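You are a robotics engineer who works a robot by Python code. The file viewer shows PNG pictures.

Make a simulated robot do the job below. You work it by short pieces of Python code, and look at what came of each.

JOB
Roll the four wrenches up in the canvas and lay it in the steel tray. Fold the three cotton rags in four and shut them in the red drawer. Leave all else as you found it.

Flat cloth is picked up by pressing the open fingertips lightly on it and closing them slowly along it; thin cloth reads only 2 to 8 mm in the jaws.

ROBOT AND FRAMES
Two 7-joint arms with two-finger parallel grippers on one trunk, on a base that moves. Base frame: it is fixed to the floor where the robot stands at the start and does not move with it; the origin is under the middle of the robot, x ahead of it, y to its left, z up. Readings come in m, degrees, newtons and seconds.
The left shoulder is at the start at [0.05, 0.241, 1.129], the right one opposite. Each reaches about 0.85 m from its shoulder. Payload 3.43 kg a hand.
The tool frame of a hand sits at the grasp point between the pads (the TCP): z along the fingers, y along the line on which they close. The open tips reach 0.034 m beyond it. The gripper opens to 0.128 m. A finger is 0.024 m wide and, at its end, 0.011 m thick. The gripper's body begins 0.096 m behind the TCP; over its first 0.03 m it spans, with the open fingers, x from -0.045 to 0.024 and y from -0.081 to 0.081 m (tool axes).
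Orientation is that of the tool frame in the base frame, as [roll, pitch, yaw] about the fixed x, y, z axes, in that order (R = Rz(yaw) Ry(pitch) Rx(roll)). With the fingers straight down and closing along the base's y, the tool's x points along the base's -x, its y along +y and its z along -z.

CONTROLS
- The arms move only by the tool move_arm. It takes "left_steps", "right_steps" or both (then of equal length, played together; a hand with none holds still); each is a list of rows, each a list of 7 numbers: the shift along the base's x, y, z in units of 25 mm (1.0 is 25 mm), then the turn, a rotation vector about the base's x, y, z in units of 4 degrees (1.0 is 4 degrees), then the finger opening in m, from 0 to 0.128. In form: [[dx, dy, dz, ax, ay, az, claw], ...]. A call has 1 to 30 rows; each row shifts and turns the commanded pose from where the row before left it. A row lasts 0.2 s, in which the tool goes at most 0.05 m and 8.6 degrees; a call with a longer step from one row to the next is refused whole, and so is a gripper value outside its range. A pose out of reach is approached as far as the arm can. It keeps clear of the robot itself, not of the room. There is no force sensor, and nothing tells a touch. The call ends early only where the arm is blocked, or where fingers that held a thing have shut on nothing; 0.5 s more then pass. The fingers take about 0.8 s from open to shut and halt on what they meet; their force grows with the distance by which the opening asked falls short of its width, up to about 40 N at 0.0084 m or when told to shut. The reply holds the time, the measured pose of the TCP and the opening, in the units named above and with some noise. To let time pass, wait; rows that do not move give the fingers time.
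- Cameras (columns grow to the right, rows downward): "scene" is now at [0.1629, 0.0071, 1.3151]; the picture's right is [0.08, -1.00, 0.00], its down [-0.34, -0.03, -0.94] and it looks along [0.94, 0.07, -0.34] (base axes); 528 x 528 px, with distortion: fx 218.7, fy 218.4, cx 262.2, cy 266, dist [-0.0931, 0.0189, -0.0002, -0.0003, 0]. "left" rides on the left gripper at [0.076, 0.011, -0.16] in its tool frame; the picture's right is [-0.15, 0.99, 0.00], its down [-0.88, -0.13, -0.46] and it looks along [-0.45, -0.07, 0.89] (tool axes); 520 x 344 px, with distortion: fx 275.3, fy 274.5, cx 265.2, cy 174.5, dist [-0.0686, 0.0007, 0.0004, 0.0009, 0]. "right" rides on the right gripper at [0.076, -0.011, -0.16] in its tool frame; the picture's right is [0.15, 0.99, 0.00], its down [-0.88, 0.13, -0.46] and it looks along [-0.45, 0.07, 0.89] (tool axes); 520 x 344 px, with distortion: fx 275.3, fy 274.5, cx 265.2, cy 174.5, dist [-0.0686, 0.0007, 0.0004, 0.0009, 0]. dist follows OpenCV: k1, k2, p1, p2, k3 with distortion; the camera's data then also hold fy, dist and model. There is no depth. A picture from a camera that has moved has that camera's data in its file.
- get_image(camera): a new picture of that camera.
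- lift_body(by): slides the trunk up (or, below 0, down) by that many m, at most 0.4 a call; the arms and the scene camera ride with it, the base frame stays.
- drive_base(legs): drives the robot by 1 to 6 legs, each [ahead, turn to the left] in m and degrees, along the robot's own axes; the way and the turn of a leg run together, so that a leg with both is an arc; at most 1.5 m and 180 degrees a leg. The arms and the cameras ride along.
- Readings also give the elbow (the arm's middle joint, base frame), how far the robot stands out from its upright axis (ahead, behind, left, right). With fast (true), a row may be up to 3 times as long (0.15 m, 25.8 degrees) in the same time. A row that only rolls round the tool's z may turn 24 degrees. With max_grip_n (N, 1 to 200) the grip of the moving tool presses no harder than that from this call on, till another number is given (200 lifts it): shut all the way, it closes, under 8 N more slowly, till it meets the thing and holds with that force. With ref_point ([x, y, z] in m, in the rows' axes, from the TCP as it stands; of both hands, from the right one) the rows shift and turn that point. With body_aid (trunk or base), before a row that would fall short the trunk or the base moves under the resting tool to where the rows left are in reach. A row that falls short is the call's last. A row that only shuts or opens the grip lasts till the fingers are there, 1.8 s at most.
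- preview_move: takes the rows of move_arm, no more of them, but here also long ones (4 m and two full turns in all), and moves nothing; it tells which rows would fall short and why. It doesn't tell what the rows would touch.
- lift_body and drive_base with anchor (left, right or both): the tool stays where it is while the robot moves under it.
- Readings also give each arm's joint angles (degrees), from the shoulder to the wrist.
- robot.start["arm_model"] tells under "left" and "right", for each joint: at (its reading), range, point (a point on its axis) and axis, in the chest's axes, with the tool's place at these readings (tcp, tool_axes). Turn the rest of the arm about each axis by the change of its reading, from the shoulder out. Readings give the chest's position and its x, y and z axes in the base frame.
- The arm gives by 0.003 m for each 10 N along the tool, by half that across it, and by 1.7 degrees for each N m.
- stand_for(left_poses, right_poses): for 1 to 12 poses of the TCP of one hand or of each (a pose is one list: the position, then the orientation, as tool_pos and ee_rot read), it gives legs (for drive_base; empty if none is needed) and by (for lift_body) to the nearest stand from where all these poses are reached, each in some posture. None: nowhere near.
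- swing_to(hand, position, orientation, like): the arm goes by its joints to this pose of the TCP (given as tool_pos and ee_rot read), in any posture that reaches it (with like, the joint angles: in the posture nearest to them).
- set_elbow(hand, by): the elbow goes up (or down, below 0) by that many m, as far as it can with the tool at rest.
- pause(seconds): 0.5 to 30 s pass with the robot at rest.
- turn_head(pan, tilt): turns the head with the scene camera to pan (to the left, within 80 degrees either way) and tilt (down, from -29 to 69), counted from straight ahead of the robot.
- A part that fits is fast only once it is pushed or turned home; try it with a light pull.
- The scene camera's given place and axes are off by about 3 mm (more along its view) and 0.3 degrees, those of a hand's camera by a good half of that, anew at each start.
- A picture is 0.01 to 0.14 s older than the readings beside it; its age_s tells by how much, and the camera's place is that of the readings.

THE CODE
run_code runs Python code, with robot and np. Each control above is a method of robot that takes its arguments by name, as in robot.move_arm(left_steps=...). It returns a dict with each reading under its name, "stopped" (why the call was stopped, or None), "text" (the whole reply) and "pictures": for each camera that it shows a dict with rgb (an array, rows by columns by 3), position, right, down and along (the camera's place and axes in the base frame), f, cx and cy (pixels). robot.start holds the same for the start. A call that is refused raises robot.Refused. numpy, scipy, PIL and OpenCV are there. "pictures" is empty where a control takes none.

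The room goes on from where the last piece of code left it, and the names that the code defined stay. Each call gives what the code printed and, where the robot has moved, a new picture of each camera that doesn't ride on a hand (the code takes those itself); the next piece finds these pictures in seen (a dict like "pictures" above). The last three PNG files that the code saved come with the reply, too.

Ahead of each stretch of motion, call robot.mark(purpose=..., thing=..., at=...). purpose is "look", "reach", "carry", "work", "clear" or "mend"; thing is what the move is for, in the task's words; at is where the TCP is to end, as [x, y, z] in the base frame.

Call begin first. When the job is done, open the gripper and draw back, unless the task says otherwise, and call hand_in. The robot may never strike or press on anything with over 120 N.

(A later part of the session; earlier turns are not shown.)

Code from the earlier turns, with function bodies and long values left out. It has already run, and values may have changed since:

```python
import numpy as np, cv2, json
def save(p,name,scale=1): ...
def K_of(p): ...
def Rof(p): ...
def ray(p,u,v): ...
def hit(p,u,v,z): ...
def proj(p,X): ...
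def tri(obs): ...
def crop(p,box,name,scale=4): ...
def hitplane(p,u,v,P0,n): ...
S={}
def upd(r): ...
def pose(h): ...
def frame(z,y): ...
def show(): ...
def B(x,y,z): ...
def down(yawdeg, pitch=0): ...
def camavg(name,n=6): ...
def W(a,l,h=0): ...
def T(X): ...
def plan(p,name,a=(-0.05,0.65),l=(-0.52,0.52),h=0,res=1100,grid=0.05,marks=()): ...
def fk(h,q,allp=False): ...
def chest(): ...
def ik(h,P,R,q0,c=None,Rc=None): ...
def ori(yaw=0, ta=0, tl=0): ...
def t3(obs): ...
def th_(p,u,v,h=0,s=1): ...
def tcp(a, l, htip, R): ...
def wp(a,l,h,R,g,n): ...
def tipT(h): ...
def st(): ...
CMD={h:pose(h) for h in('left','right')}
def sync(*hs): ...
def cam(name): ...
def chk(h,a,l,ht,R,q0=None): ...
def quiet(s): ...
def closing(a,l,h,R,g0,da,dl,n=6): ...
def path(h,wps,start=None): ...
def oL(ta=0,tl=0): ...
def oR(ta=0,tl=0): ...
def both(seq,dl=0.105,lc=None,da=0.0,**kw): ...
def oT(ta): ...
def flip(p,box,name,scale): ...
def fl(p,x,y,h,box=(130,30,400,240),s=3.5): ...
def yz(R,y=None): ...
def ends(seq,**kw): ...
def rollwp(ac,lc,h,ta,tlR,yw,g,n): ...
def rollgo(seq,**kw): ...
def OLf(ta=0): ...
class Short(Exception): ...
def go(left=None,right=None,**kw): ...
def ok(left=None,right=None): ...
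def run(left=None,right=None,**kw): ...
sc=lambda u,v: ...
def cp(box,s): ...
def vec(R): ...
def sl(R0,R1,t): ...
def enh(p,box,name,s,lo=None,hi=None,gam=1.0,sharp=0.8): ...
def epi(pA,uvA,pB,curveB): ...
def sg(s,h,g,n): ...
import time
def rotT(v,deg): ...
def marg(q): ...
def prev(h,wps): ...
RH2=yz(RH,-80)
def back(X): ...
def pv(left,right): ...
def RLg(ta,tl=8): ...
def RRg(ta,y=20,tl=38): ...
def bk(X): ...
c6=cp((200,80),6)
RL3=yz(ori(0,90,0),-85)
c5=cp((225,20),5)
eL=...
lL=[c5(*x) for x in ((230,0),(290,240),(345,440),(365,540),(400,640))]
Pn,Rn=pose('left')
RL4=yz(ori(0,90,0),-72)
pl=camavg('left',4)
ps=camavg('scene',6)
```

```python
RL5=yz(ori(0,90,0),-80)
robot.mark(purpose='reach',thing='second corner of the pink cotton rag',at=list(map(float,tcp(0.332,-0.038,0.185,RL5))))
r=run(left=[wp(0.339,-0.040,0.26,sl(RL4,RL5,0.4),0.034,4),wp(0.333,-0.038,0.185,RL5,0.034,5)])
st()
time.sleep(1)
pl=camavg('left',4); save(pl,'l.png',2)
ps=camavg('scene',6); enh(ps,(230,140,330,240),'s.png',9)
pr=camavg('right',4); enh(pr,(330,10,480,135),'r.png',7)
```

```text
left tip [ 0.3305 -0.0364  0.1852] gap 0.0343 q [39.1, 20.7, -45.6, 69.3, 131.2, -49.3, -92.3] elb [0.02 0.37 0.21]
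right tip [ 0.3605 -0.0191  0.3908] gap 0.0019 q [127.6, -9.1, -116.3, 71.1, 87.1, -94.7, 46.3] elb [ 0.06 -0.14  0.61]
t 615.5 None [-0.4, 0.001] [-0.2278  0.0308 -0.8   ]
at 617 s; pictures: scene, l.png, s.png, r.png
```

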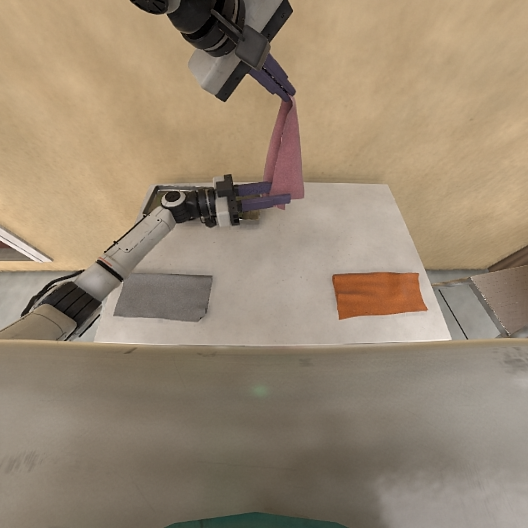

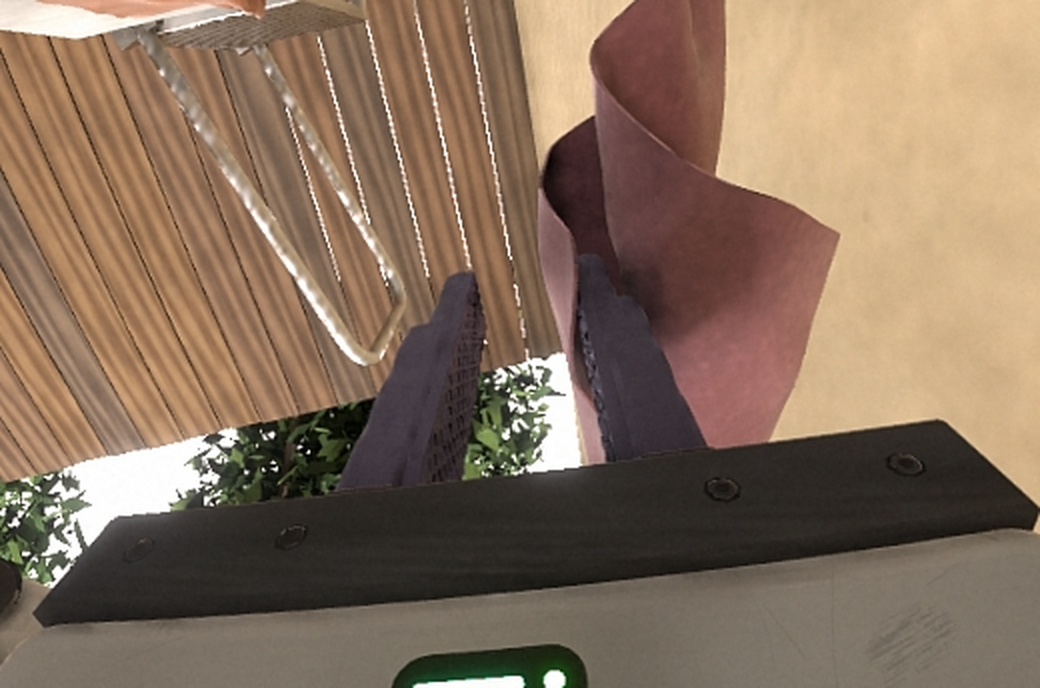

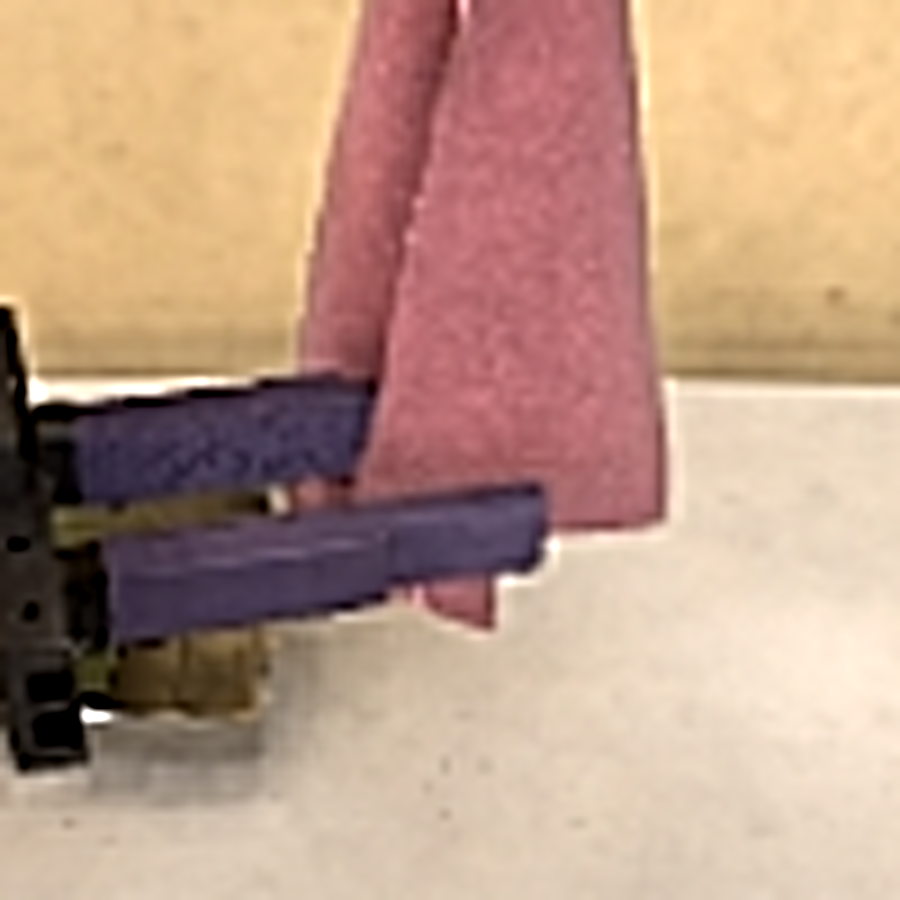

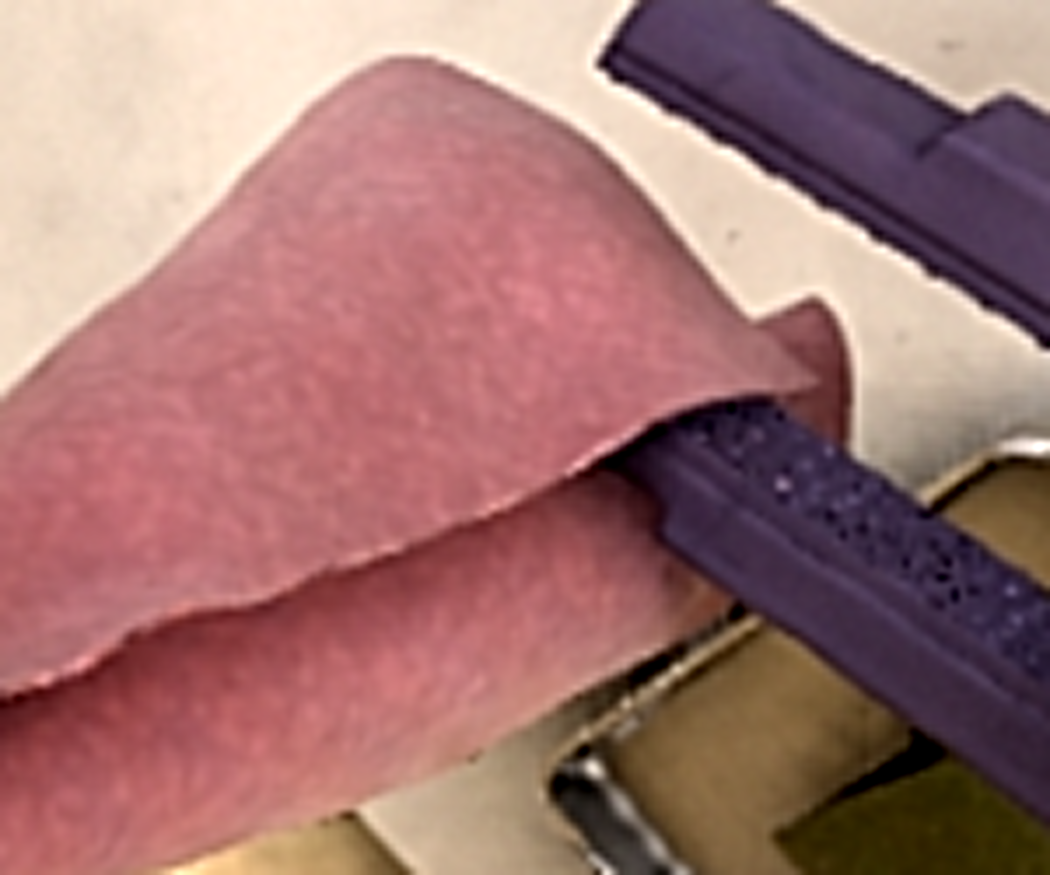

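```python
r=run(left=[wp(0.335,-0.028,0.177,RL5,0.026,2),wp(0.342,-0.026,0.176,RL5,0.0,4),wp(0.342,-0.026,0.177,RL5,0.0,2)])
print(S['left_finger_gap'],tipT('left'),np.linalg.norm(tipT('left')-tipT('right')))
pl=camavg('left',2); save(pl,'l0.png',2)
RRs=yz(oL(10,30),28); RLs=oL(10,3)
print(np.degrees((RRs*RH2.inv()).magnitude()),np.degrees((RLs*RL5.inv()).magnitude()))
Lw=[wp(0.29,0.075,0.225,sl(RL5,RLs,0.35),0,8),wp(0.225,0.11,0.265,sl(RL5,RLs,0.7),0,6),wp(0.17,0.113,0.285,RLs,0,6)]
Rw=[wp(0.31,-0.05,0.39,sl(RH2,RRs,0.42),0,8),wp(0.235,-0.085,0.335,sl(RH2,RRs,0.73),0,6),wp(0.17,-0.103,0.287,RRs,0,6)]
if 0.001<S['left_finger_gap']<0.005 and ok(Lw,Rw):
    robot.mark(purpose='work',thing='pink cotton rag',at=list(map(float,tcp(0.17,-0.103,0.287,RRs))))
    r=run(left=Lw,right=Rw)
    st()
    time.sleep(1.5)
    pr=camavg('right',3); save(pr,'r.png',2)
    ps=camavg('scene',4); crop(ps,(130,100,410,360),'s.png',3.6)
```

```text
0.0019 [ 0.33920229 -0.02409048  0.17676352] 0.2152028552166138
115.57098275836047 92.95556794812653
left tip [0.1665 0.1154 0.285 ] gap 0.0019 q [103.8, 27.2, -81.1, 113.9, 96.9, -101.5, -2.7] elb [0.09 0.4  0.5 ]
right tip [ 0.1711 -0.1024  0.2868] gap 0.0019 q [114.1, 56.0, -103.8, 107.4, 129.9, -73.1, 105.9] elb [-0.01 -0.46  0.5 ]
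t 623.0 None [-0.4, 0.001] [-0.2278  0.0307 -0.8   ]
at 625 s; pictures: scene, l0.png, r.png, s.png
```

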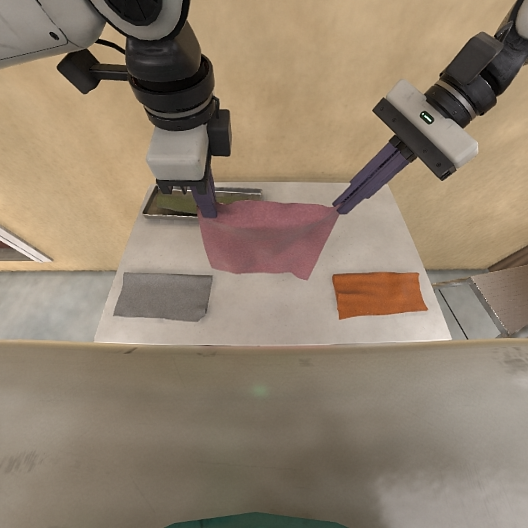

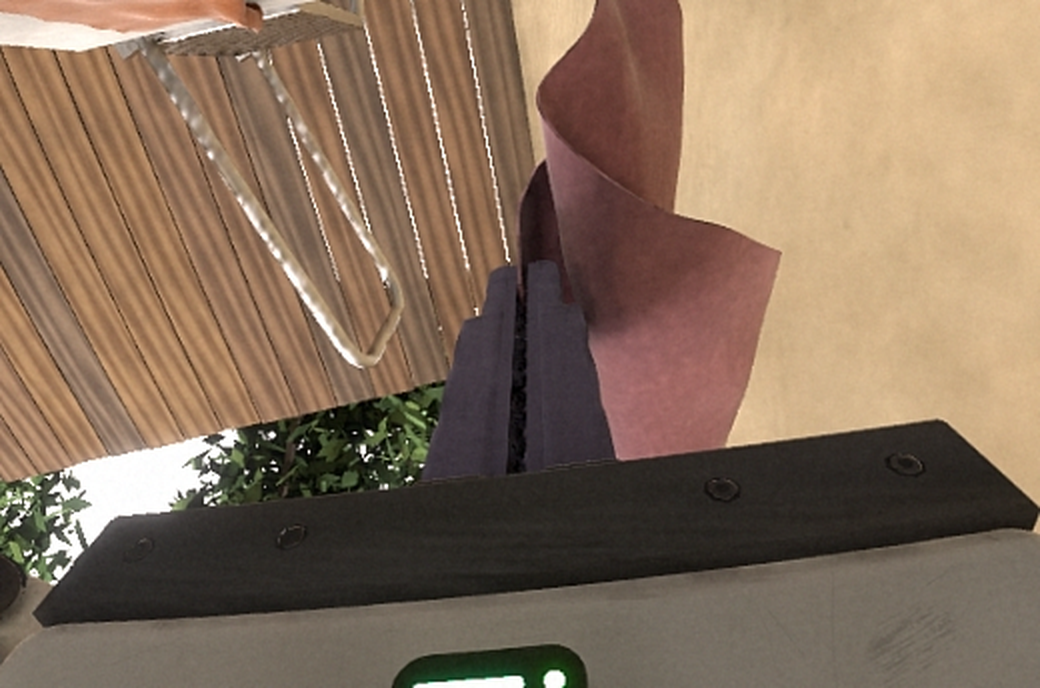

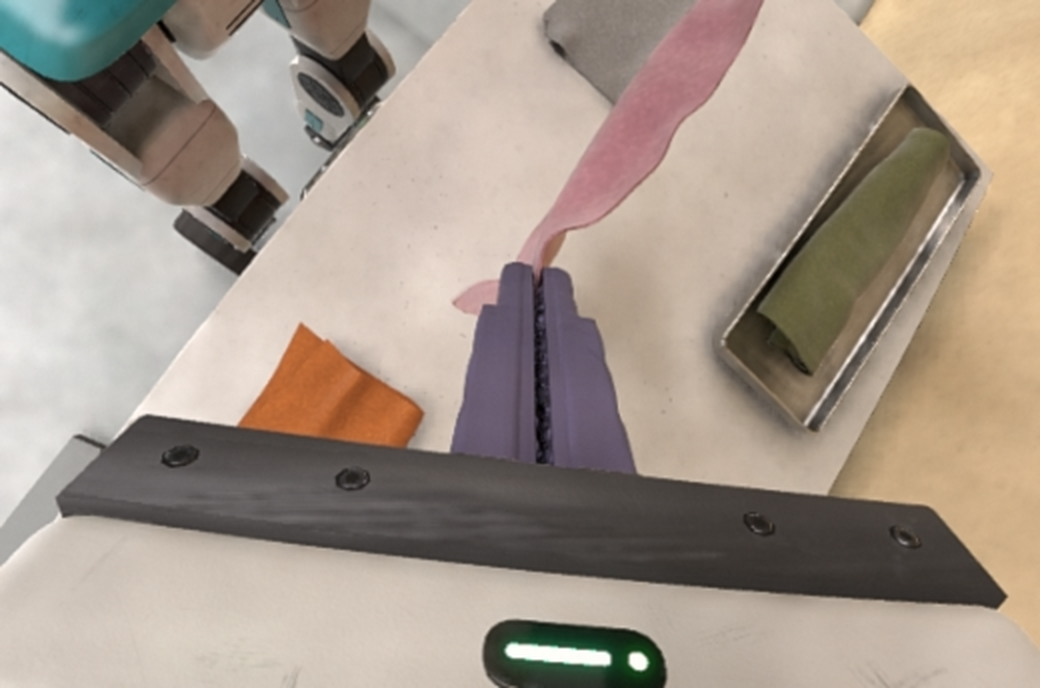

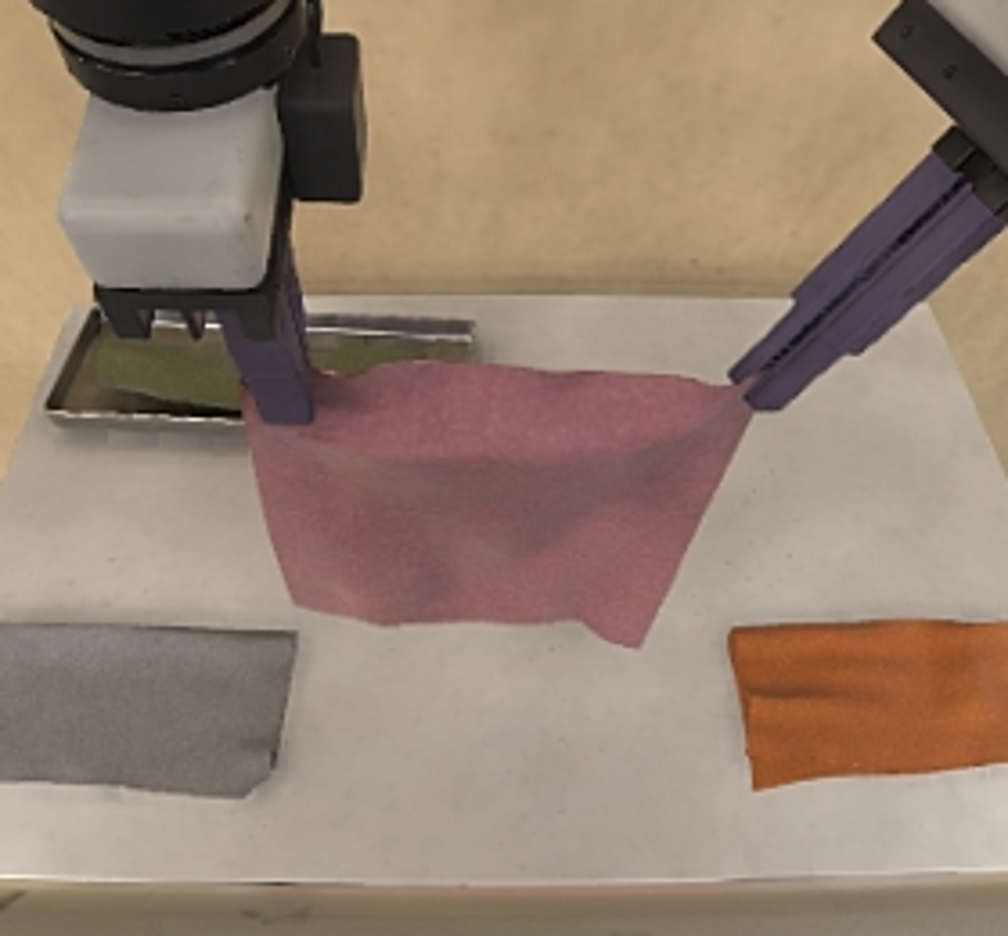

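```python
cs=cp((130,100),3.6); print('BR',t3([(ps,*cs(640,648)),(pr,452/2,303/2)]))
LL,LR=0.120,-0.108
def RLp(ta): return oL(ta,2)
def RRp(ta): return yz(oL(ta,28),12)
seq=[(0.10,0.262,5,4),(0.098,0.25,5,1),(0.165,0.215,8,5),(0.20,0.178,10,3),(0.255,0.122,12,5)]
L_=[wp(a+0.003,LL,h-0.002,RLp(ta),0,n) for a,h,ta,n in seq]; R_=[wp(a,LR,h,RRp(ta),0,n) for a,h,ta,n in seq]
seq2=[(0.175,0.09,16,3),(0.125,0.045,20,3),(0.10,0.010,24,3),(0.08,0.06,15,3)]
L2=[wp(a,LL,h,RLp(ta),0,n) for a,h,ta,n in seq2]; R2=[wp(a,LR,h+0.005,RRp(ta),0,n) for a,h,ta,n in seq2]
if ok(L_+L2,R_+R2):
    r=run(left=L_,right=R_)
    st()
    pl=camavg('left',3); save(pl,'l.png',2)
    pr=camavg('right',3); save(pr,'r.png',2)
    ps=camavg('scene',4); plan(ps,'ps.png',a=(-0.02,0.38),l=(-0.2,0.2),h=0.001,res=900,grid=0.02)
```

```text
BR (array([ 0.1548, -0.0879,  0.0496]), array([0.0012, 0.0012]))
left tip [0.2538 0.12   0.1203] gap 0.0019 q [87.1, 27.3, -94.6, 102.4, 74.0, -83.5, -13.2] elb [0.1  0.4  0.41]
right tip [ 0.2561 -0.1072  0.1226] gap 0.0019 q [97.4, 50.7, -113.2, 99.6, 113.5, -48.1, 111.2] elb [ 0.03 -0.44  0.45]
t 629.1 None [-0.4, 0.001] [-0.2278  0.0308 -0.8   ]
at 629 s; pictures: scene, l.png, r.png, ps.png
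```

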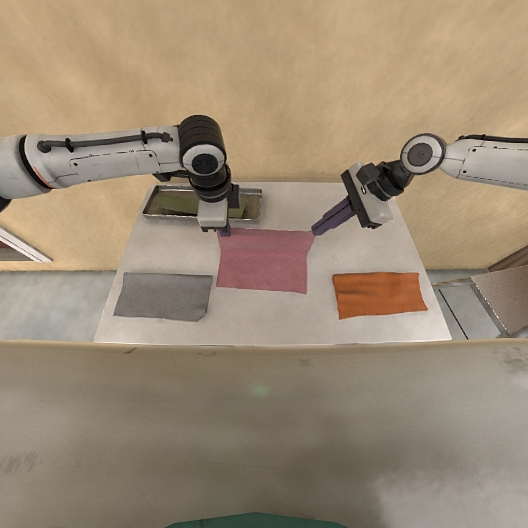

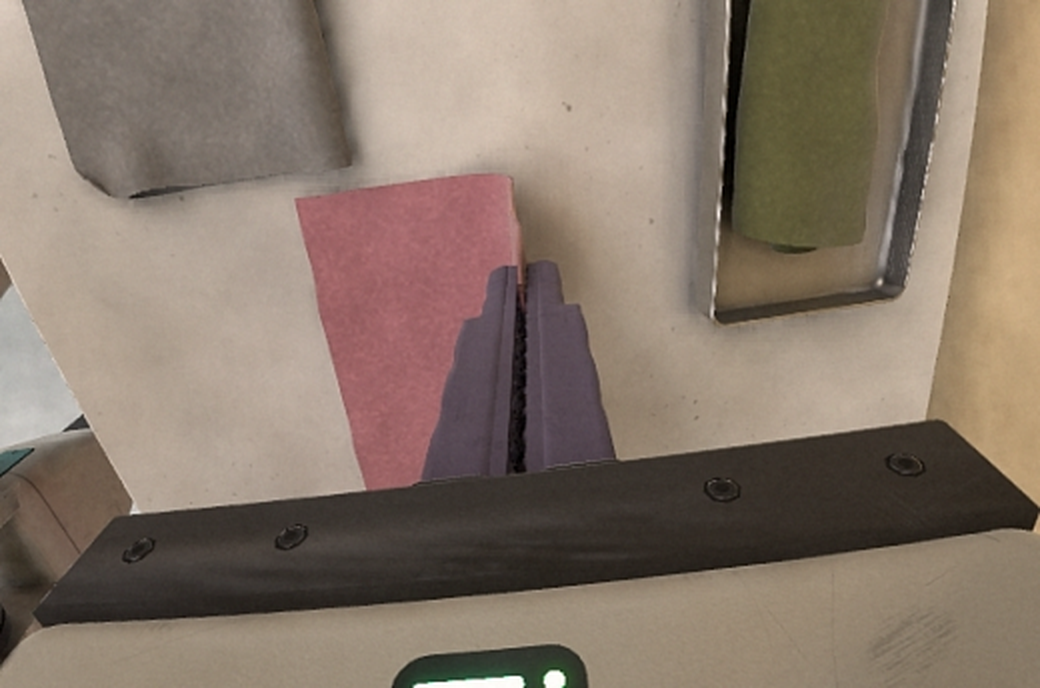

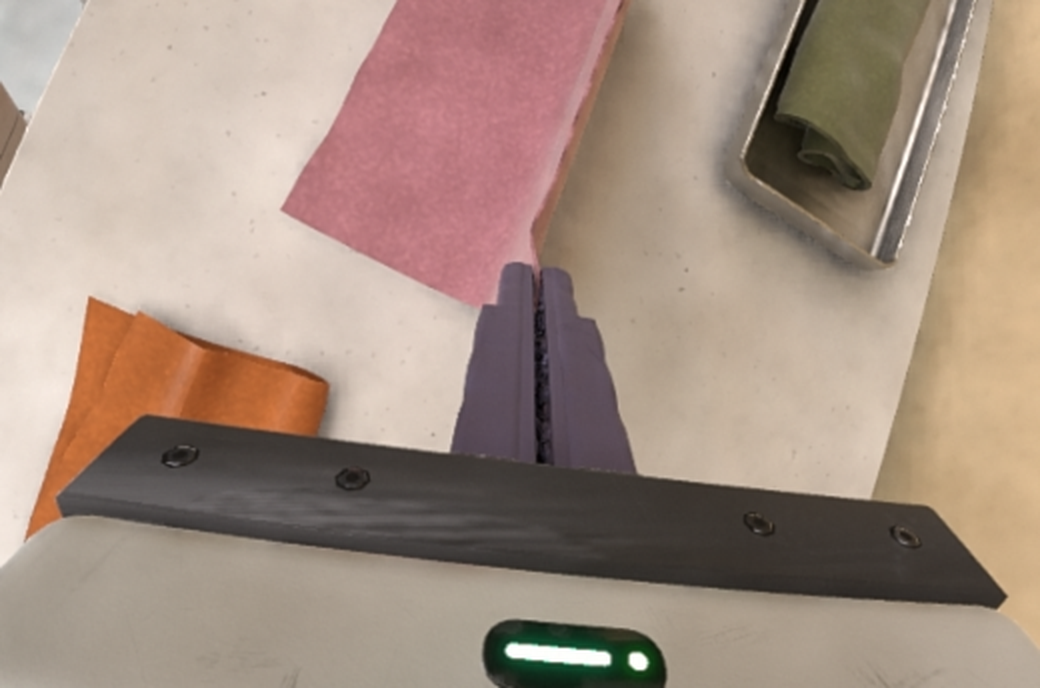

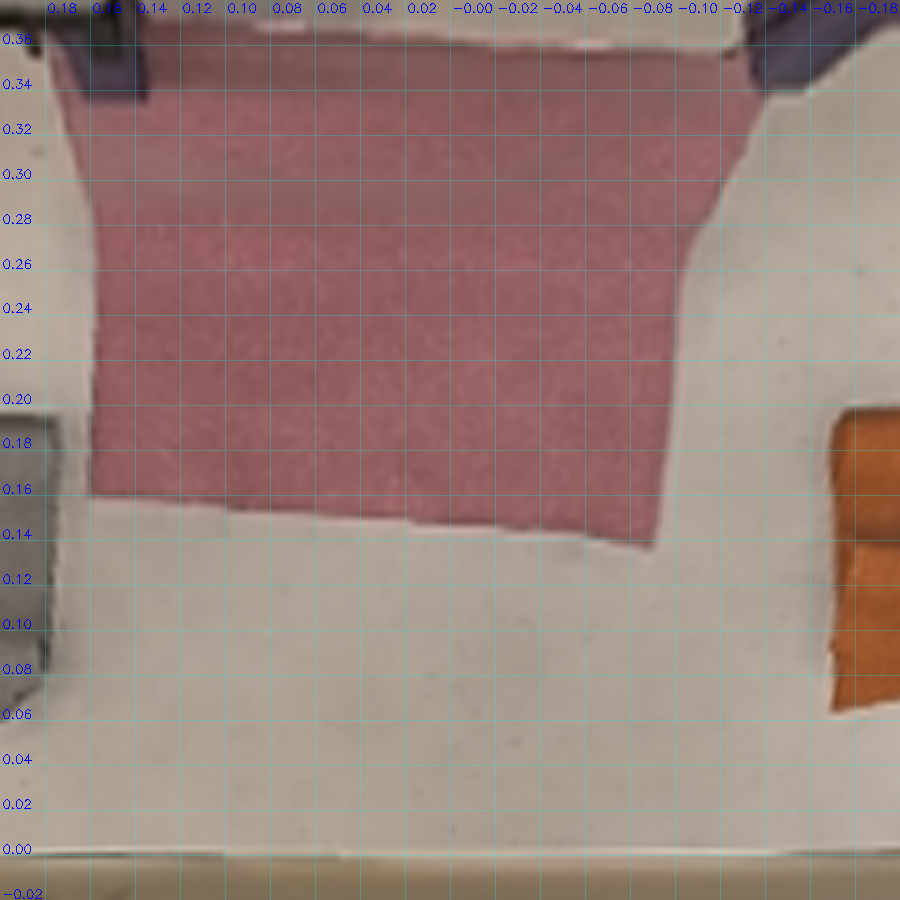

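```python
Ls=[(0.258,0.123,0.093,14,0,3),(0.226,0.127,0.073,17,0,2),(0.202,0.131,0.045,21,0,2),(0.189,0.133,0.022,24,0,2),(0.186,0.134,0.009,26,0,2),(0.184,0.134,0.013,26,0.024,4),(0.168,0.134,0.035,26,0.028,2),(0.16,0.135,0.08,22,0.03,2)]
Rs=[(0.243,-0.104,0.104,14,0,3),(0.202,-0.100,0.085,17,0,2),(0.172,-0.097,0.057,21,0,2),(0.154,-0.095,0.030,24,0,2),(0.148,-0.094,0.013,26,0,2),(0.146,-0.094,0.017,26,0.024,4),(0.133,-0.102,0.038,26,0.028,2),(0.125,-0.115,0.08,22,0.03,2)]
robot.mark(purpose='work',thing='pink cotton rag',at=list(map(float,tcp(0.186,0.134,0.009,RLp(26)))))
r=run(left=[wp(a,l,h,RLp(ta),g,n) for a,l,h,ta,g,n in Ls],right=[wp(a,l,h,RRp(ta),g,n) for a,l,h,ta,g,n in Rs])
st()
pl=camavg('left',3); save(pl,'l.png',2)
pr=camavg('right',3); save(pr,'r.png',2)
ps=camavg('scene',4); plan(ps,'ps.png',a=(-0.02,0.38),l=(-0.2,0.2),h=0.003,res=900,grid=0.02)
```

```text
left tip [0.1568 0.1368 0.0806] gap 0.031 q [80.6, 32.5, -103.0, 130.0, 50.5, -88.0, 11.8] elb [0.09 0.42 0.38]
right tip [ 0.1268 -0.1145  0.0801] gap 0.031 q [89.7, 71.6, -119.8, 132.5, 70.1, -33.4, 136.3] elb [-0.07 -0.5   0.42]
t 634.1 None [-0.4, 0.001] [-0.2278  0.0308 -0.8   ]
at 634 s; pictures: scene, l.png, r.png, ps.png
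```

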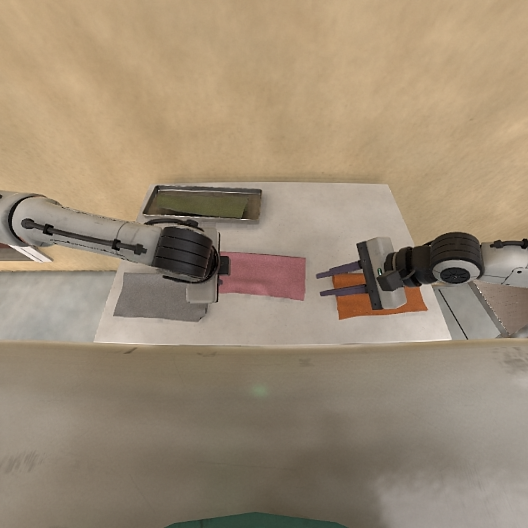

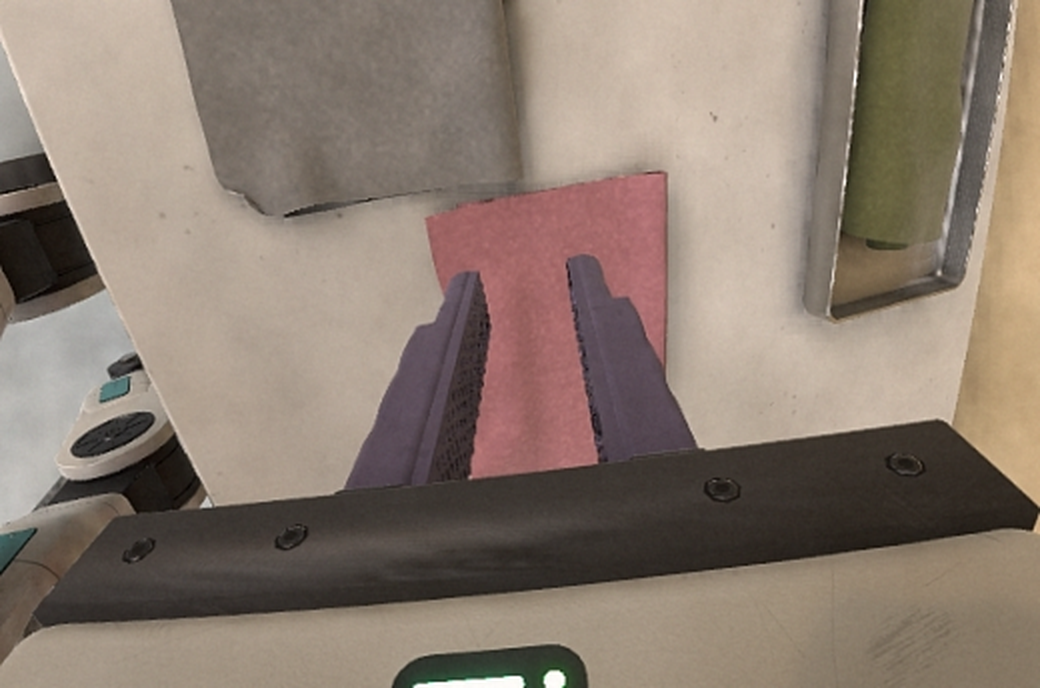

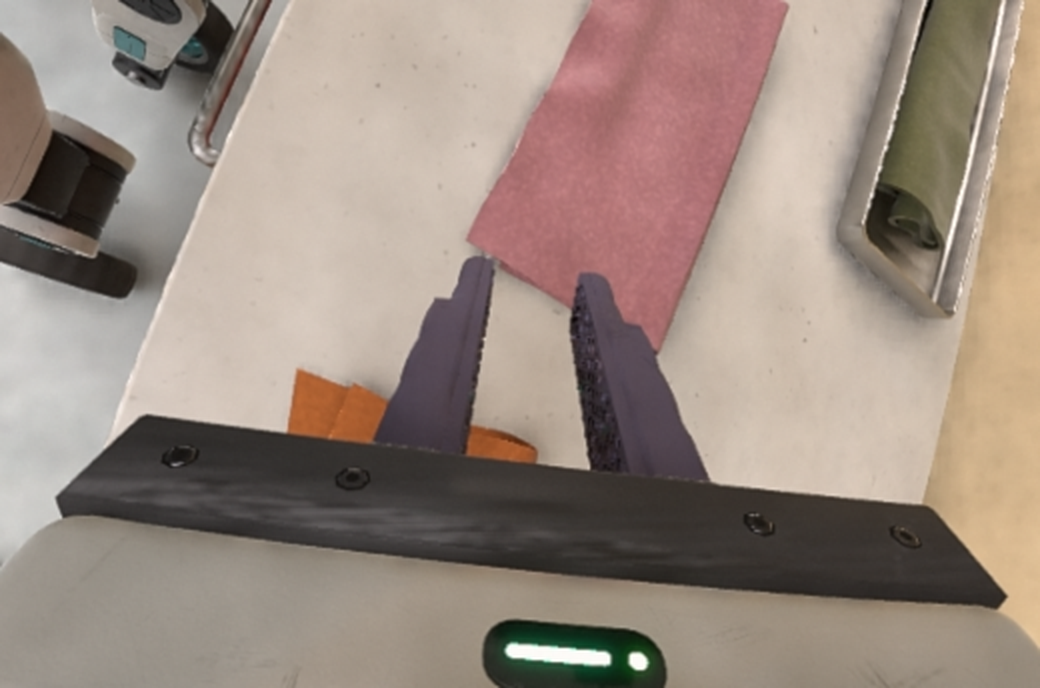

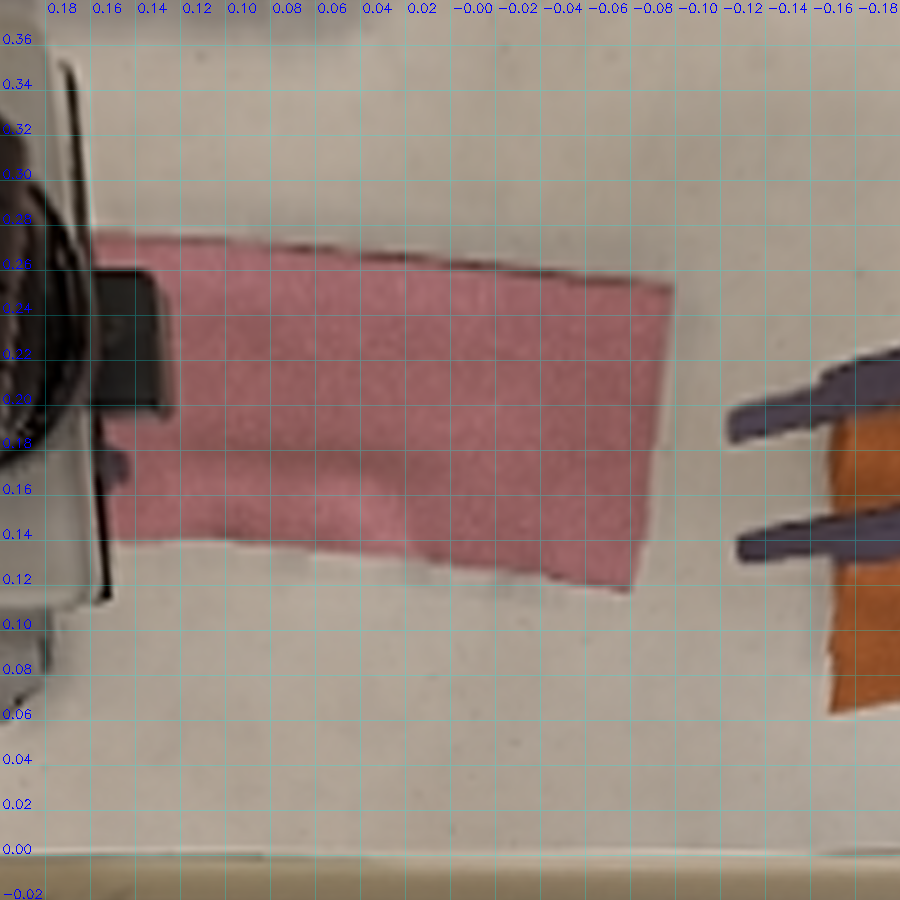

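```python
cn=[th_(pl,428,218,0.003,2),th_(pl,667,172,0.006,2),th_(pr,657,352,0.006,2),th_(pr,468,240,0.003,2)]
print(cn, np.mean(cn,0))
print('green table corner',T([1.95,-0.01,0]))
print(S['text'] if 'text' in S else '')
enh(pr,(200,0,420,190),'r.png',4.5)
```

```text
[array([0.1384, 0.1591, 0.003 ]), array([0.2712, 0.1556, 0.006 ]), array([ 0.2493, -0.0985,  0.006 ]), array([ 0.1183, -0.0841,  0.003 ])] [0.1943   0.033025 0.0045  ]
green table corner [-0.80030518  0.39393059 -0.8       ]
at 634 s; pictures: r.png
```

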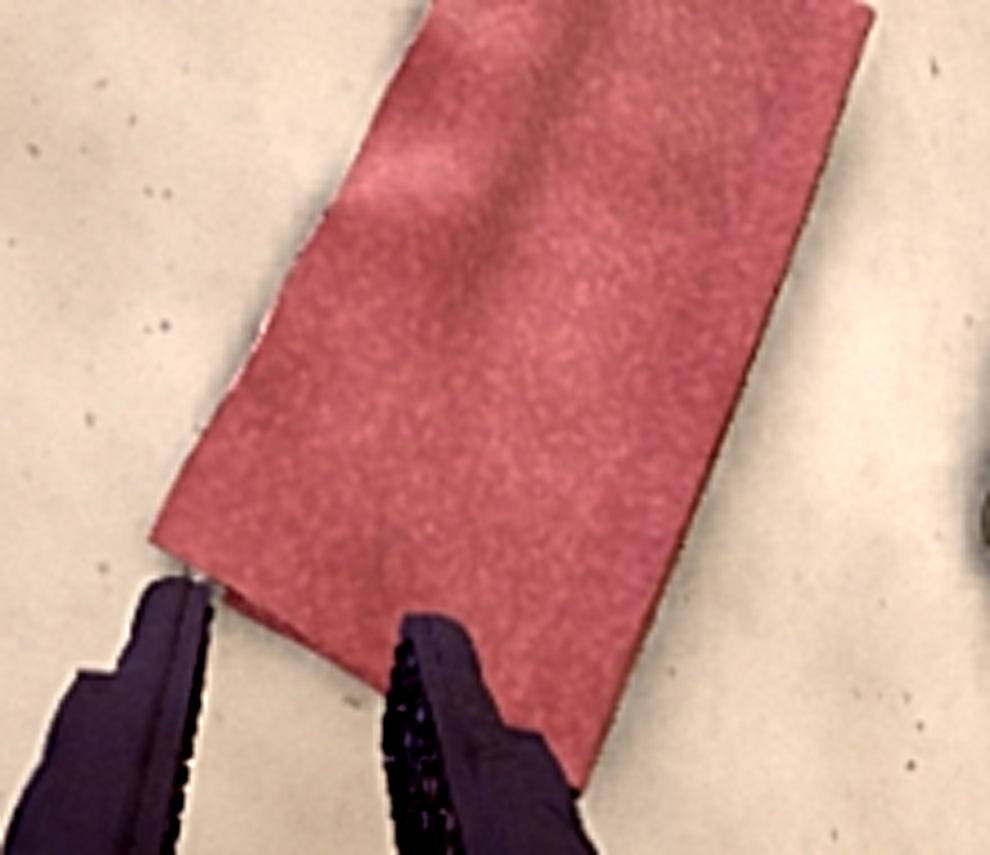

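```python
RF=ori(-5,0,0); RLd=oL(35,-25); R0r=CMD['right'][1]; R0l=CMD['left'][1]
robot.mark(purpose='reach',thing='middle of the pink cotton rag',at=list(map(float,tcp(0.197,0.033,0.001,RF))))
Lw=[wp(0.17,0.30,0.11,RLd,0.024,7)]
Rw=[wp(0.17,-0.03,0.075,sl(R0r,RF,0.62),0.05,7),wp(0.197,0.032,0.02,RF,0.05,5),wp(0.197,0.032,0.0004,RF,0.05,3),wp(0.1975,0.032,0.0004,RF,0.0,9),wp(0.1975,0.032,0.001,RF,0.0,2)]
r=run(left=Lw,right=Rw)
st()
pr=camavg('right',3); save(pr,'r.png',2)
pl=camavg('left',3); save(pl,'l.png',2)
```

```text
left tip [0.1668 0.3016 0.1108] gap 0.024 q [78.3, 96.1, -107.1, 133.2, 67.8, -26.2, -55.8] elb [-0.2   0.58  0.43]
right tip [0.1998 0.0334 0.0028] gap 0.0029 q [88.2, 5.8, -117.2, 84.2, 91.1, -62.5, 83.4] elb [ 0.13 -0.22  0.41]
t 641.3 None [-0.4, 0.001] [-0.2278  0.0308 -0.8   ]
at 641 s; pictures: scene, r.png, l.png
```

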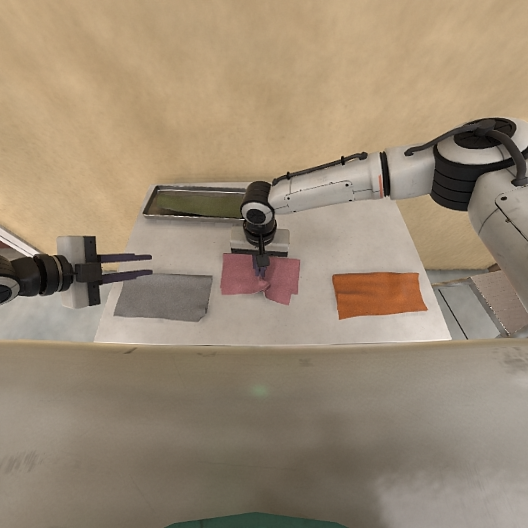

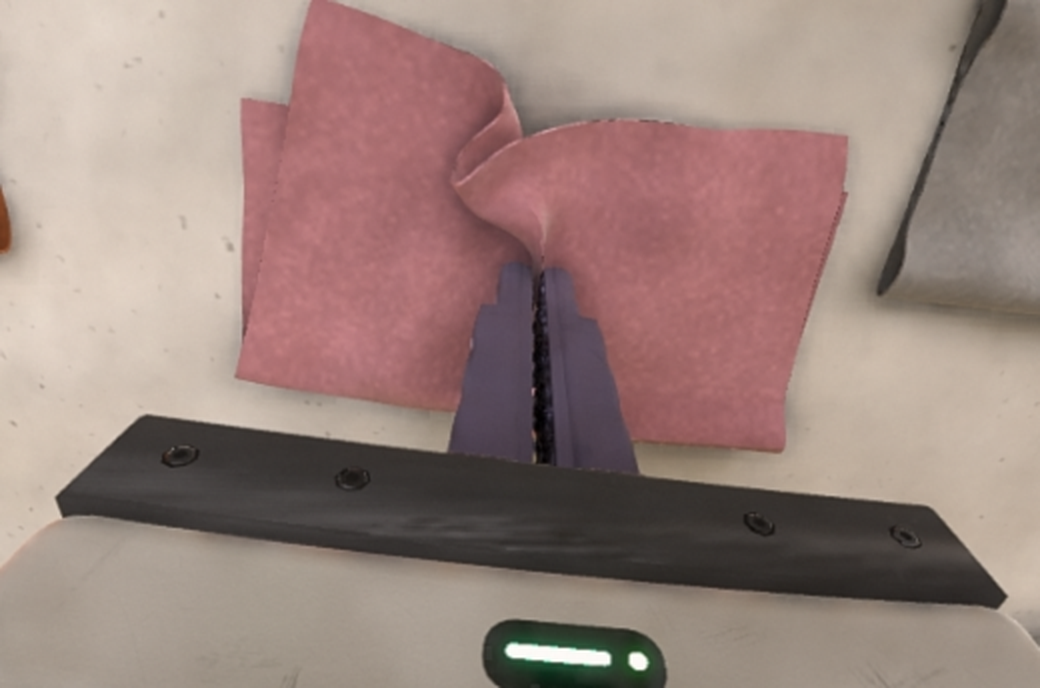

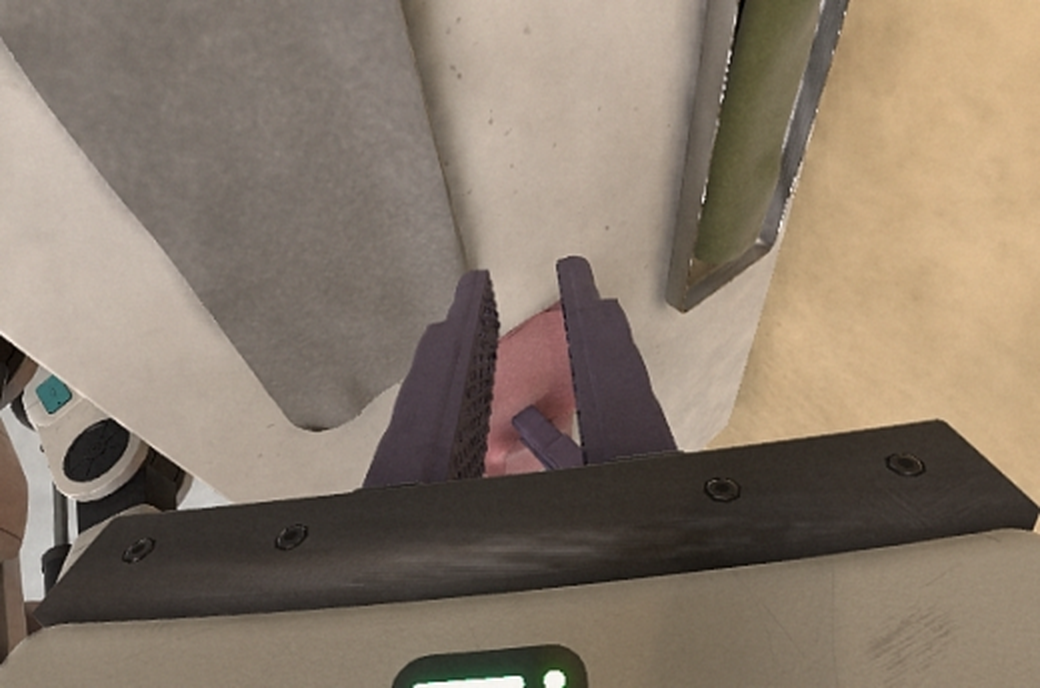

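```python
robot.mark(purpose='work',thing='pink cotton rag',at=list(map(float,tcp(0.197,0.032,0.16,RF))))
r=run(right=[wp(0.197,0.032,0.045,RF,0.0,4)])
st()
pr=camavg('right',3); save(pr,'r.png',2)
ps=camavg('scene',6); enh(ps,(205,225,325,320),'s.png',8)
```

```text
left tip [0.167  0.3016 0.1107] gap 0.024 q [78.7, 96.1, -107.6, 133.1, 67.7, -26.1, -55.7] elb [-0.2   0.58  0.43]
right tip [0.1991 0.0326 0.0458] gap 0.0027 q [93.6, 7.1, -115.6, 88.0, 94.9, -65.1, 83.9] elb [ 0.13 -0.23  0.44]
t 642.7 None [-0.4, 0.001] [-0.2278  0.0308 -0.8   ]
at 643 s; pictures: scene, r.png, s.png
```

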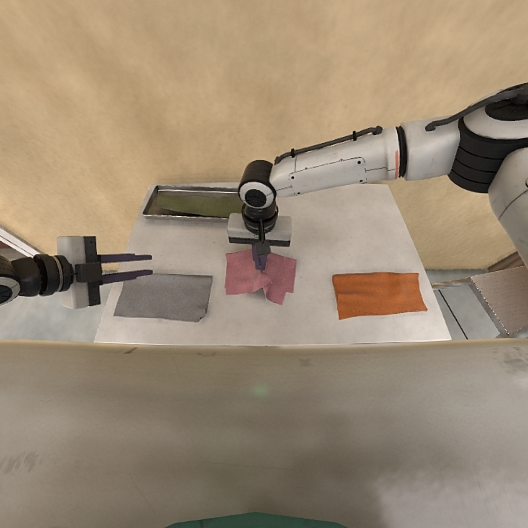

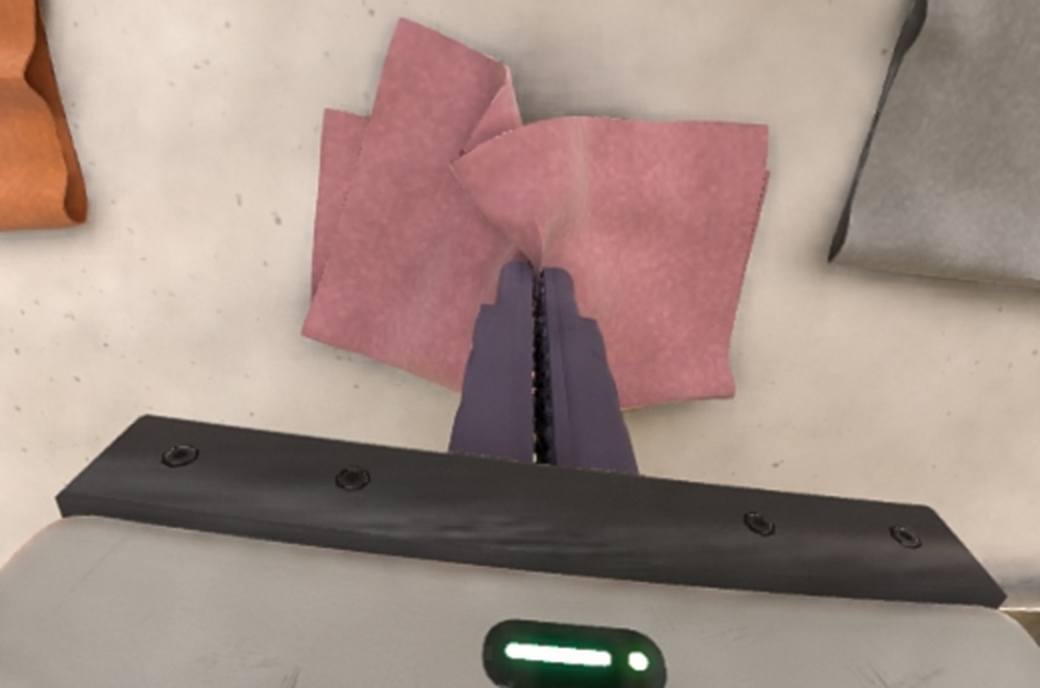

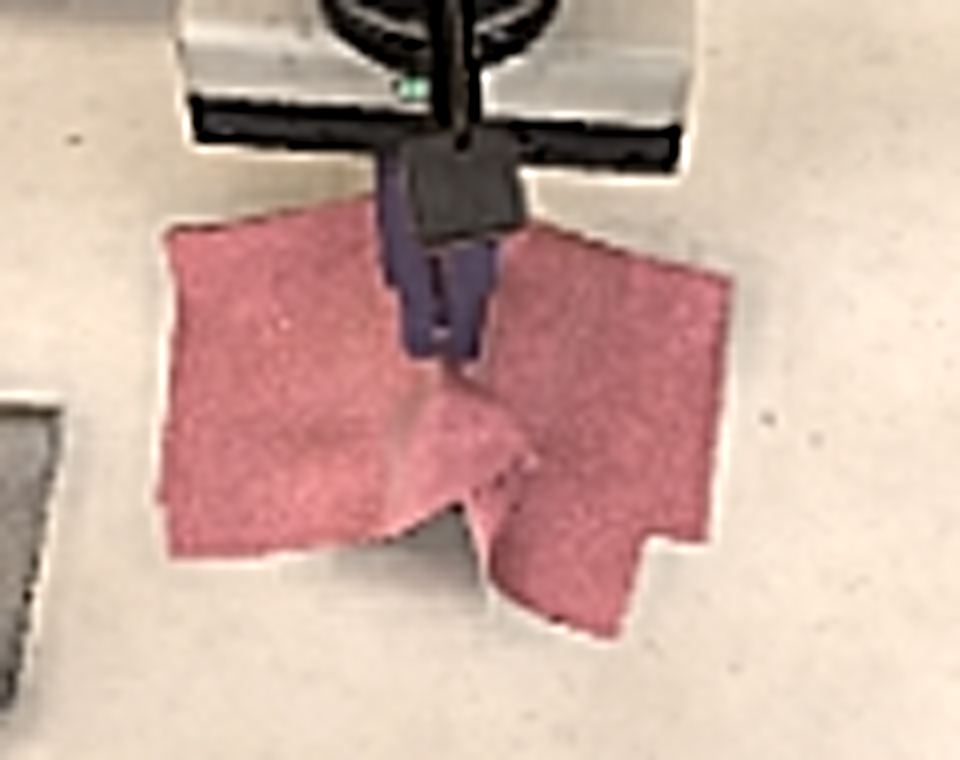

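```python
r=run(right=[wp(0.197,0.032,0.16,RF,0.0,7)])
st()
time.sleep(1)
pr=camavg('right',4); save(pr,'r.png',2)
ps=camavg('scene',6); enh(ps,(205,200,325,300),'s.png',8)
pl=camavg('left',3); save(pl,'l.png',2)
```

```text
left tip [0.167  0.3016 0.1108] gap 0.024 q [78.7, 96.2, -107.5, 133.2, 67.9, -26.3, -55.9] elb [-0.2   0.58  0.43]
right tip [0.199  0.0323 0.1606] gap 0.0027 q [104.5, 10.5, -107.0, 92.1, 104.2, -75.7, 82.5] elb [ 0.12 -0.25  0.5 ]
t 644.7 None [-0.4, 0.001] [-0.2278  0.0308 -0.8   ]
at 646 s; pictures: scene, r.png, s.png, l.png
```

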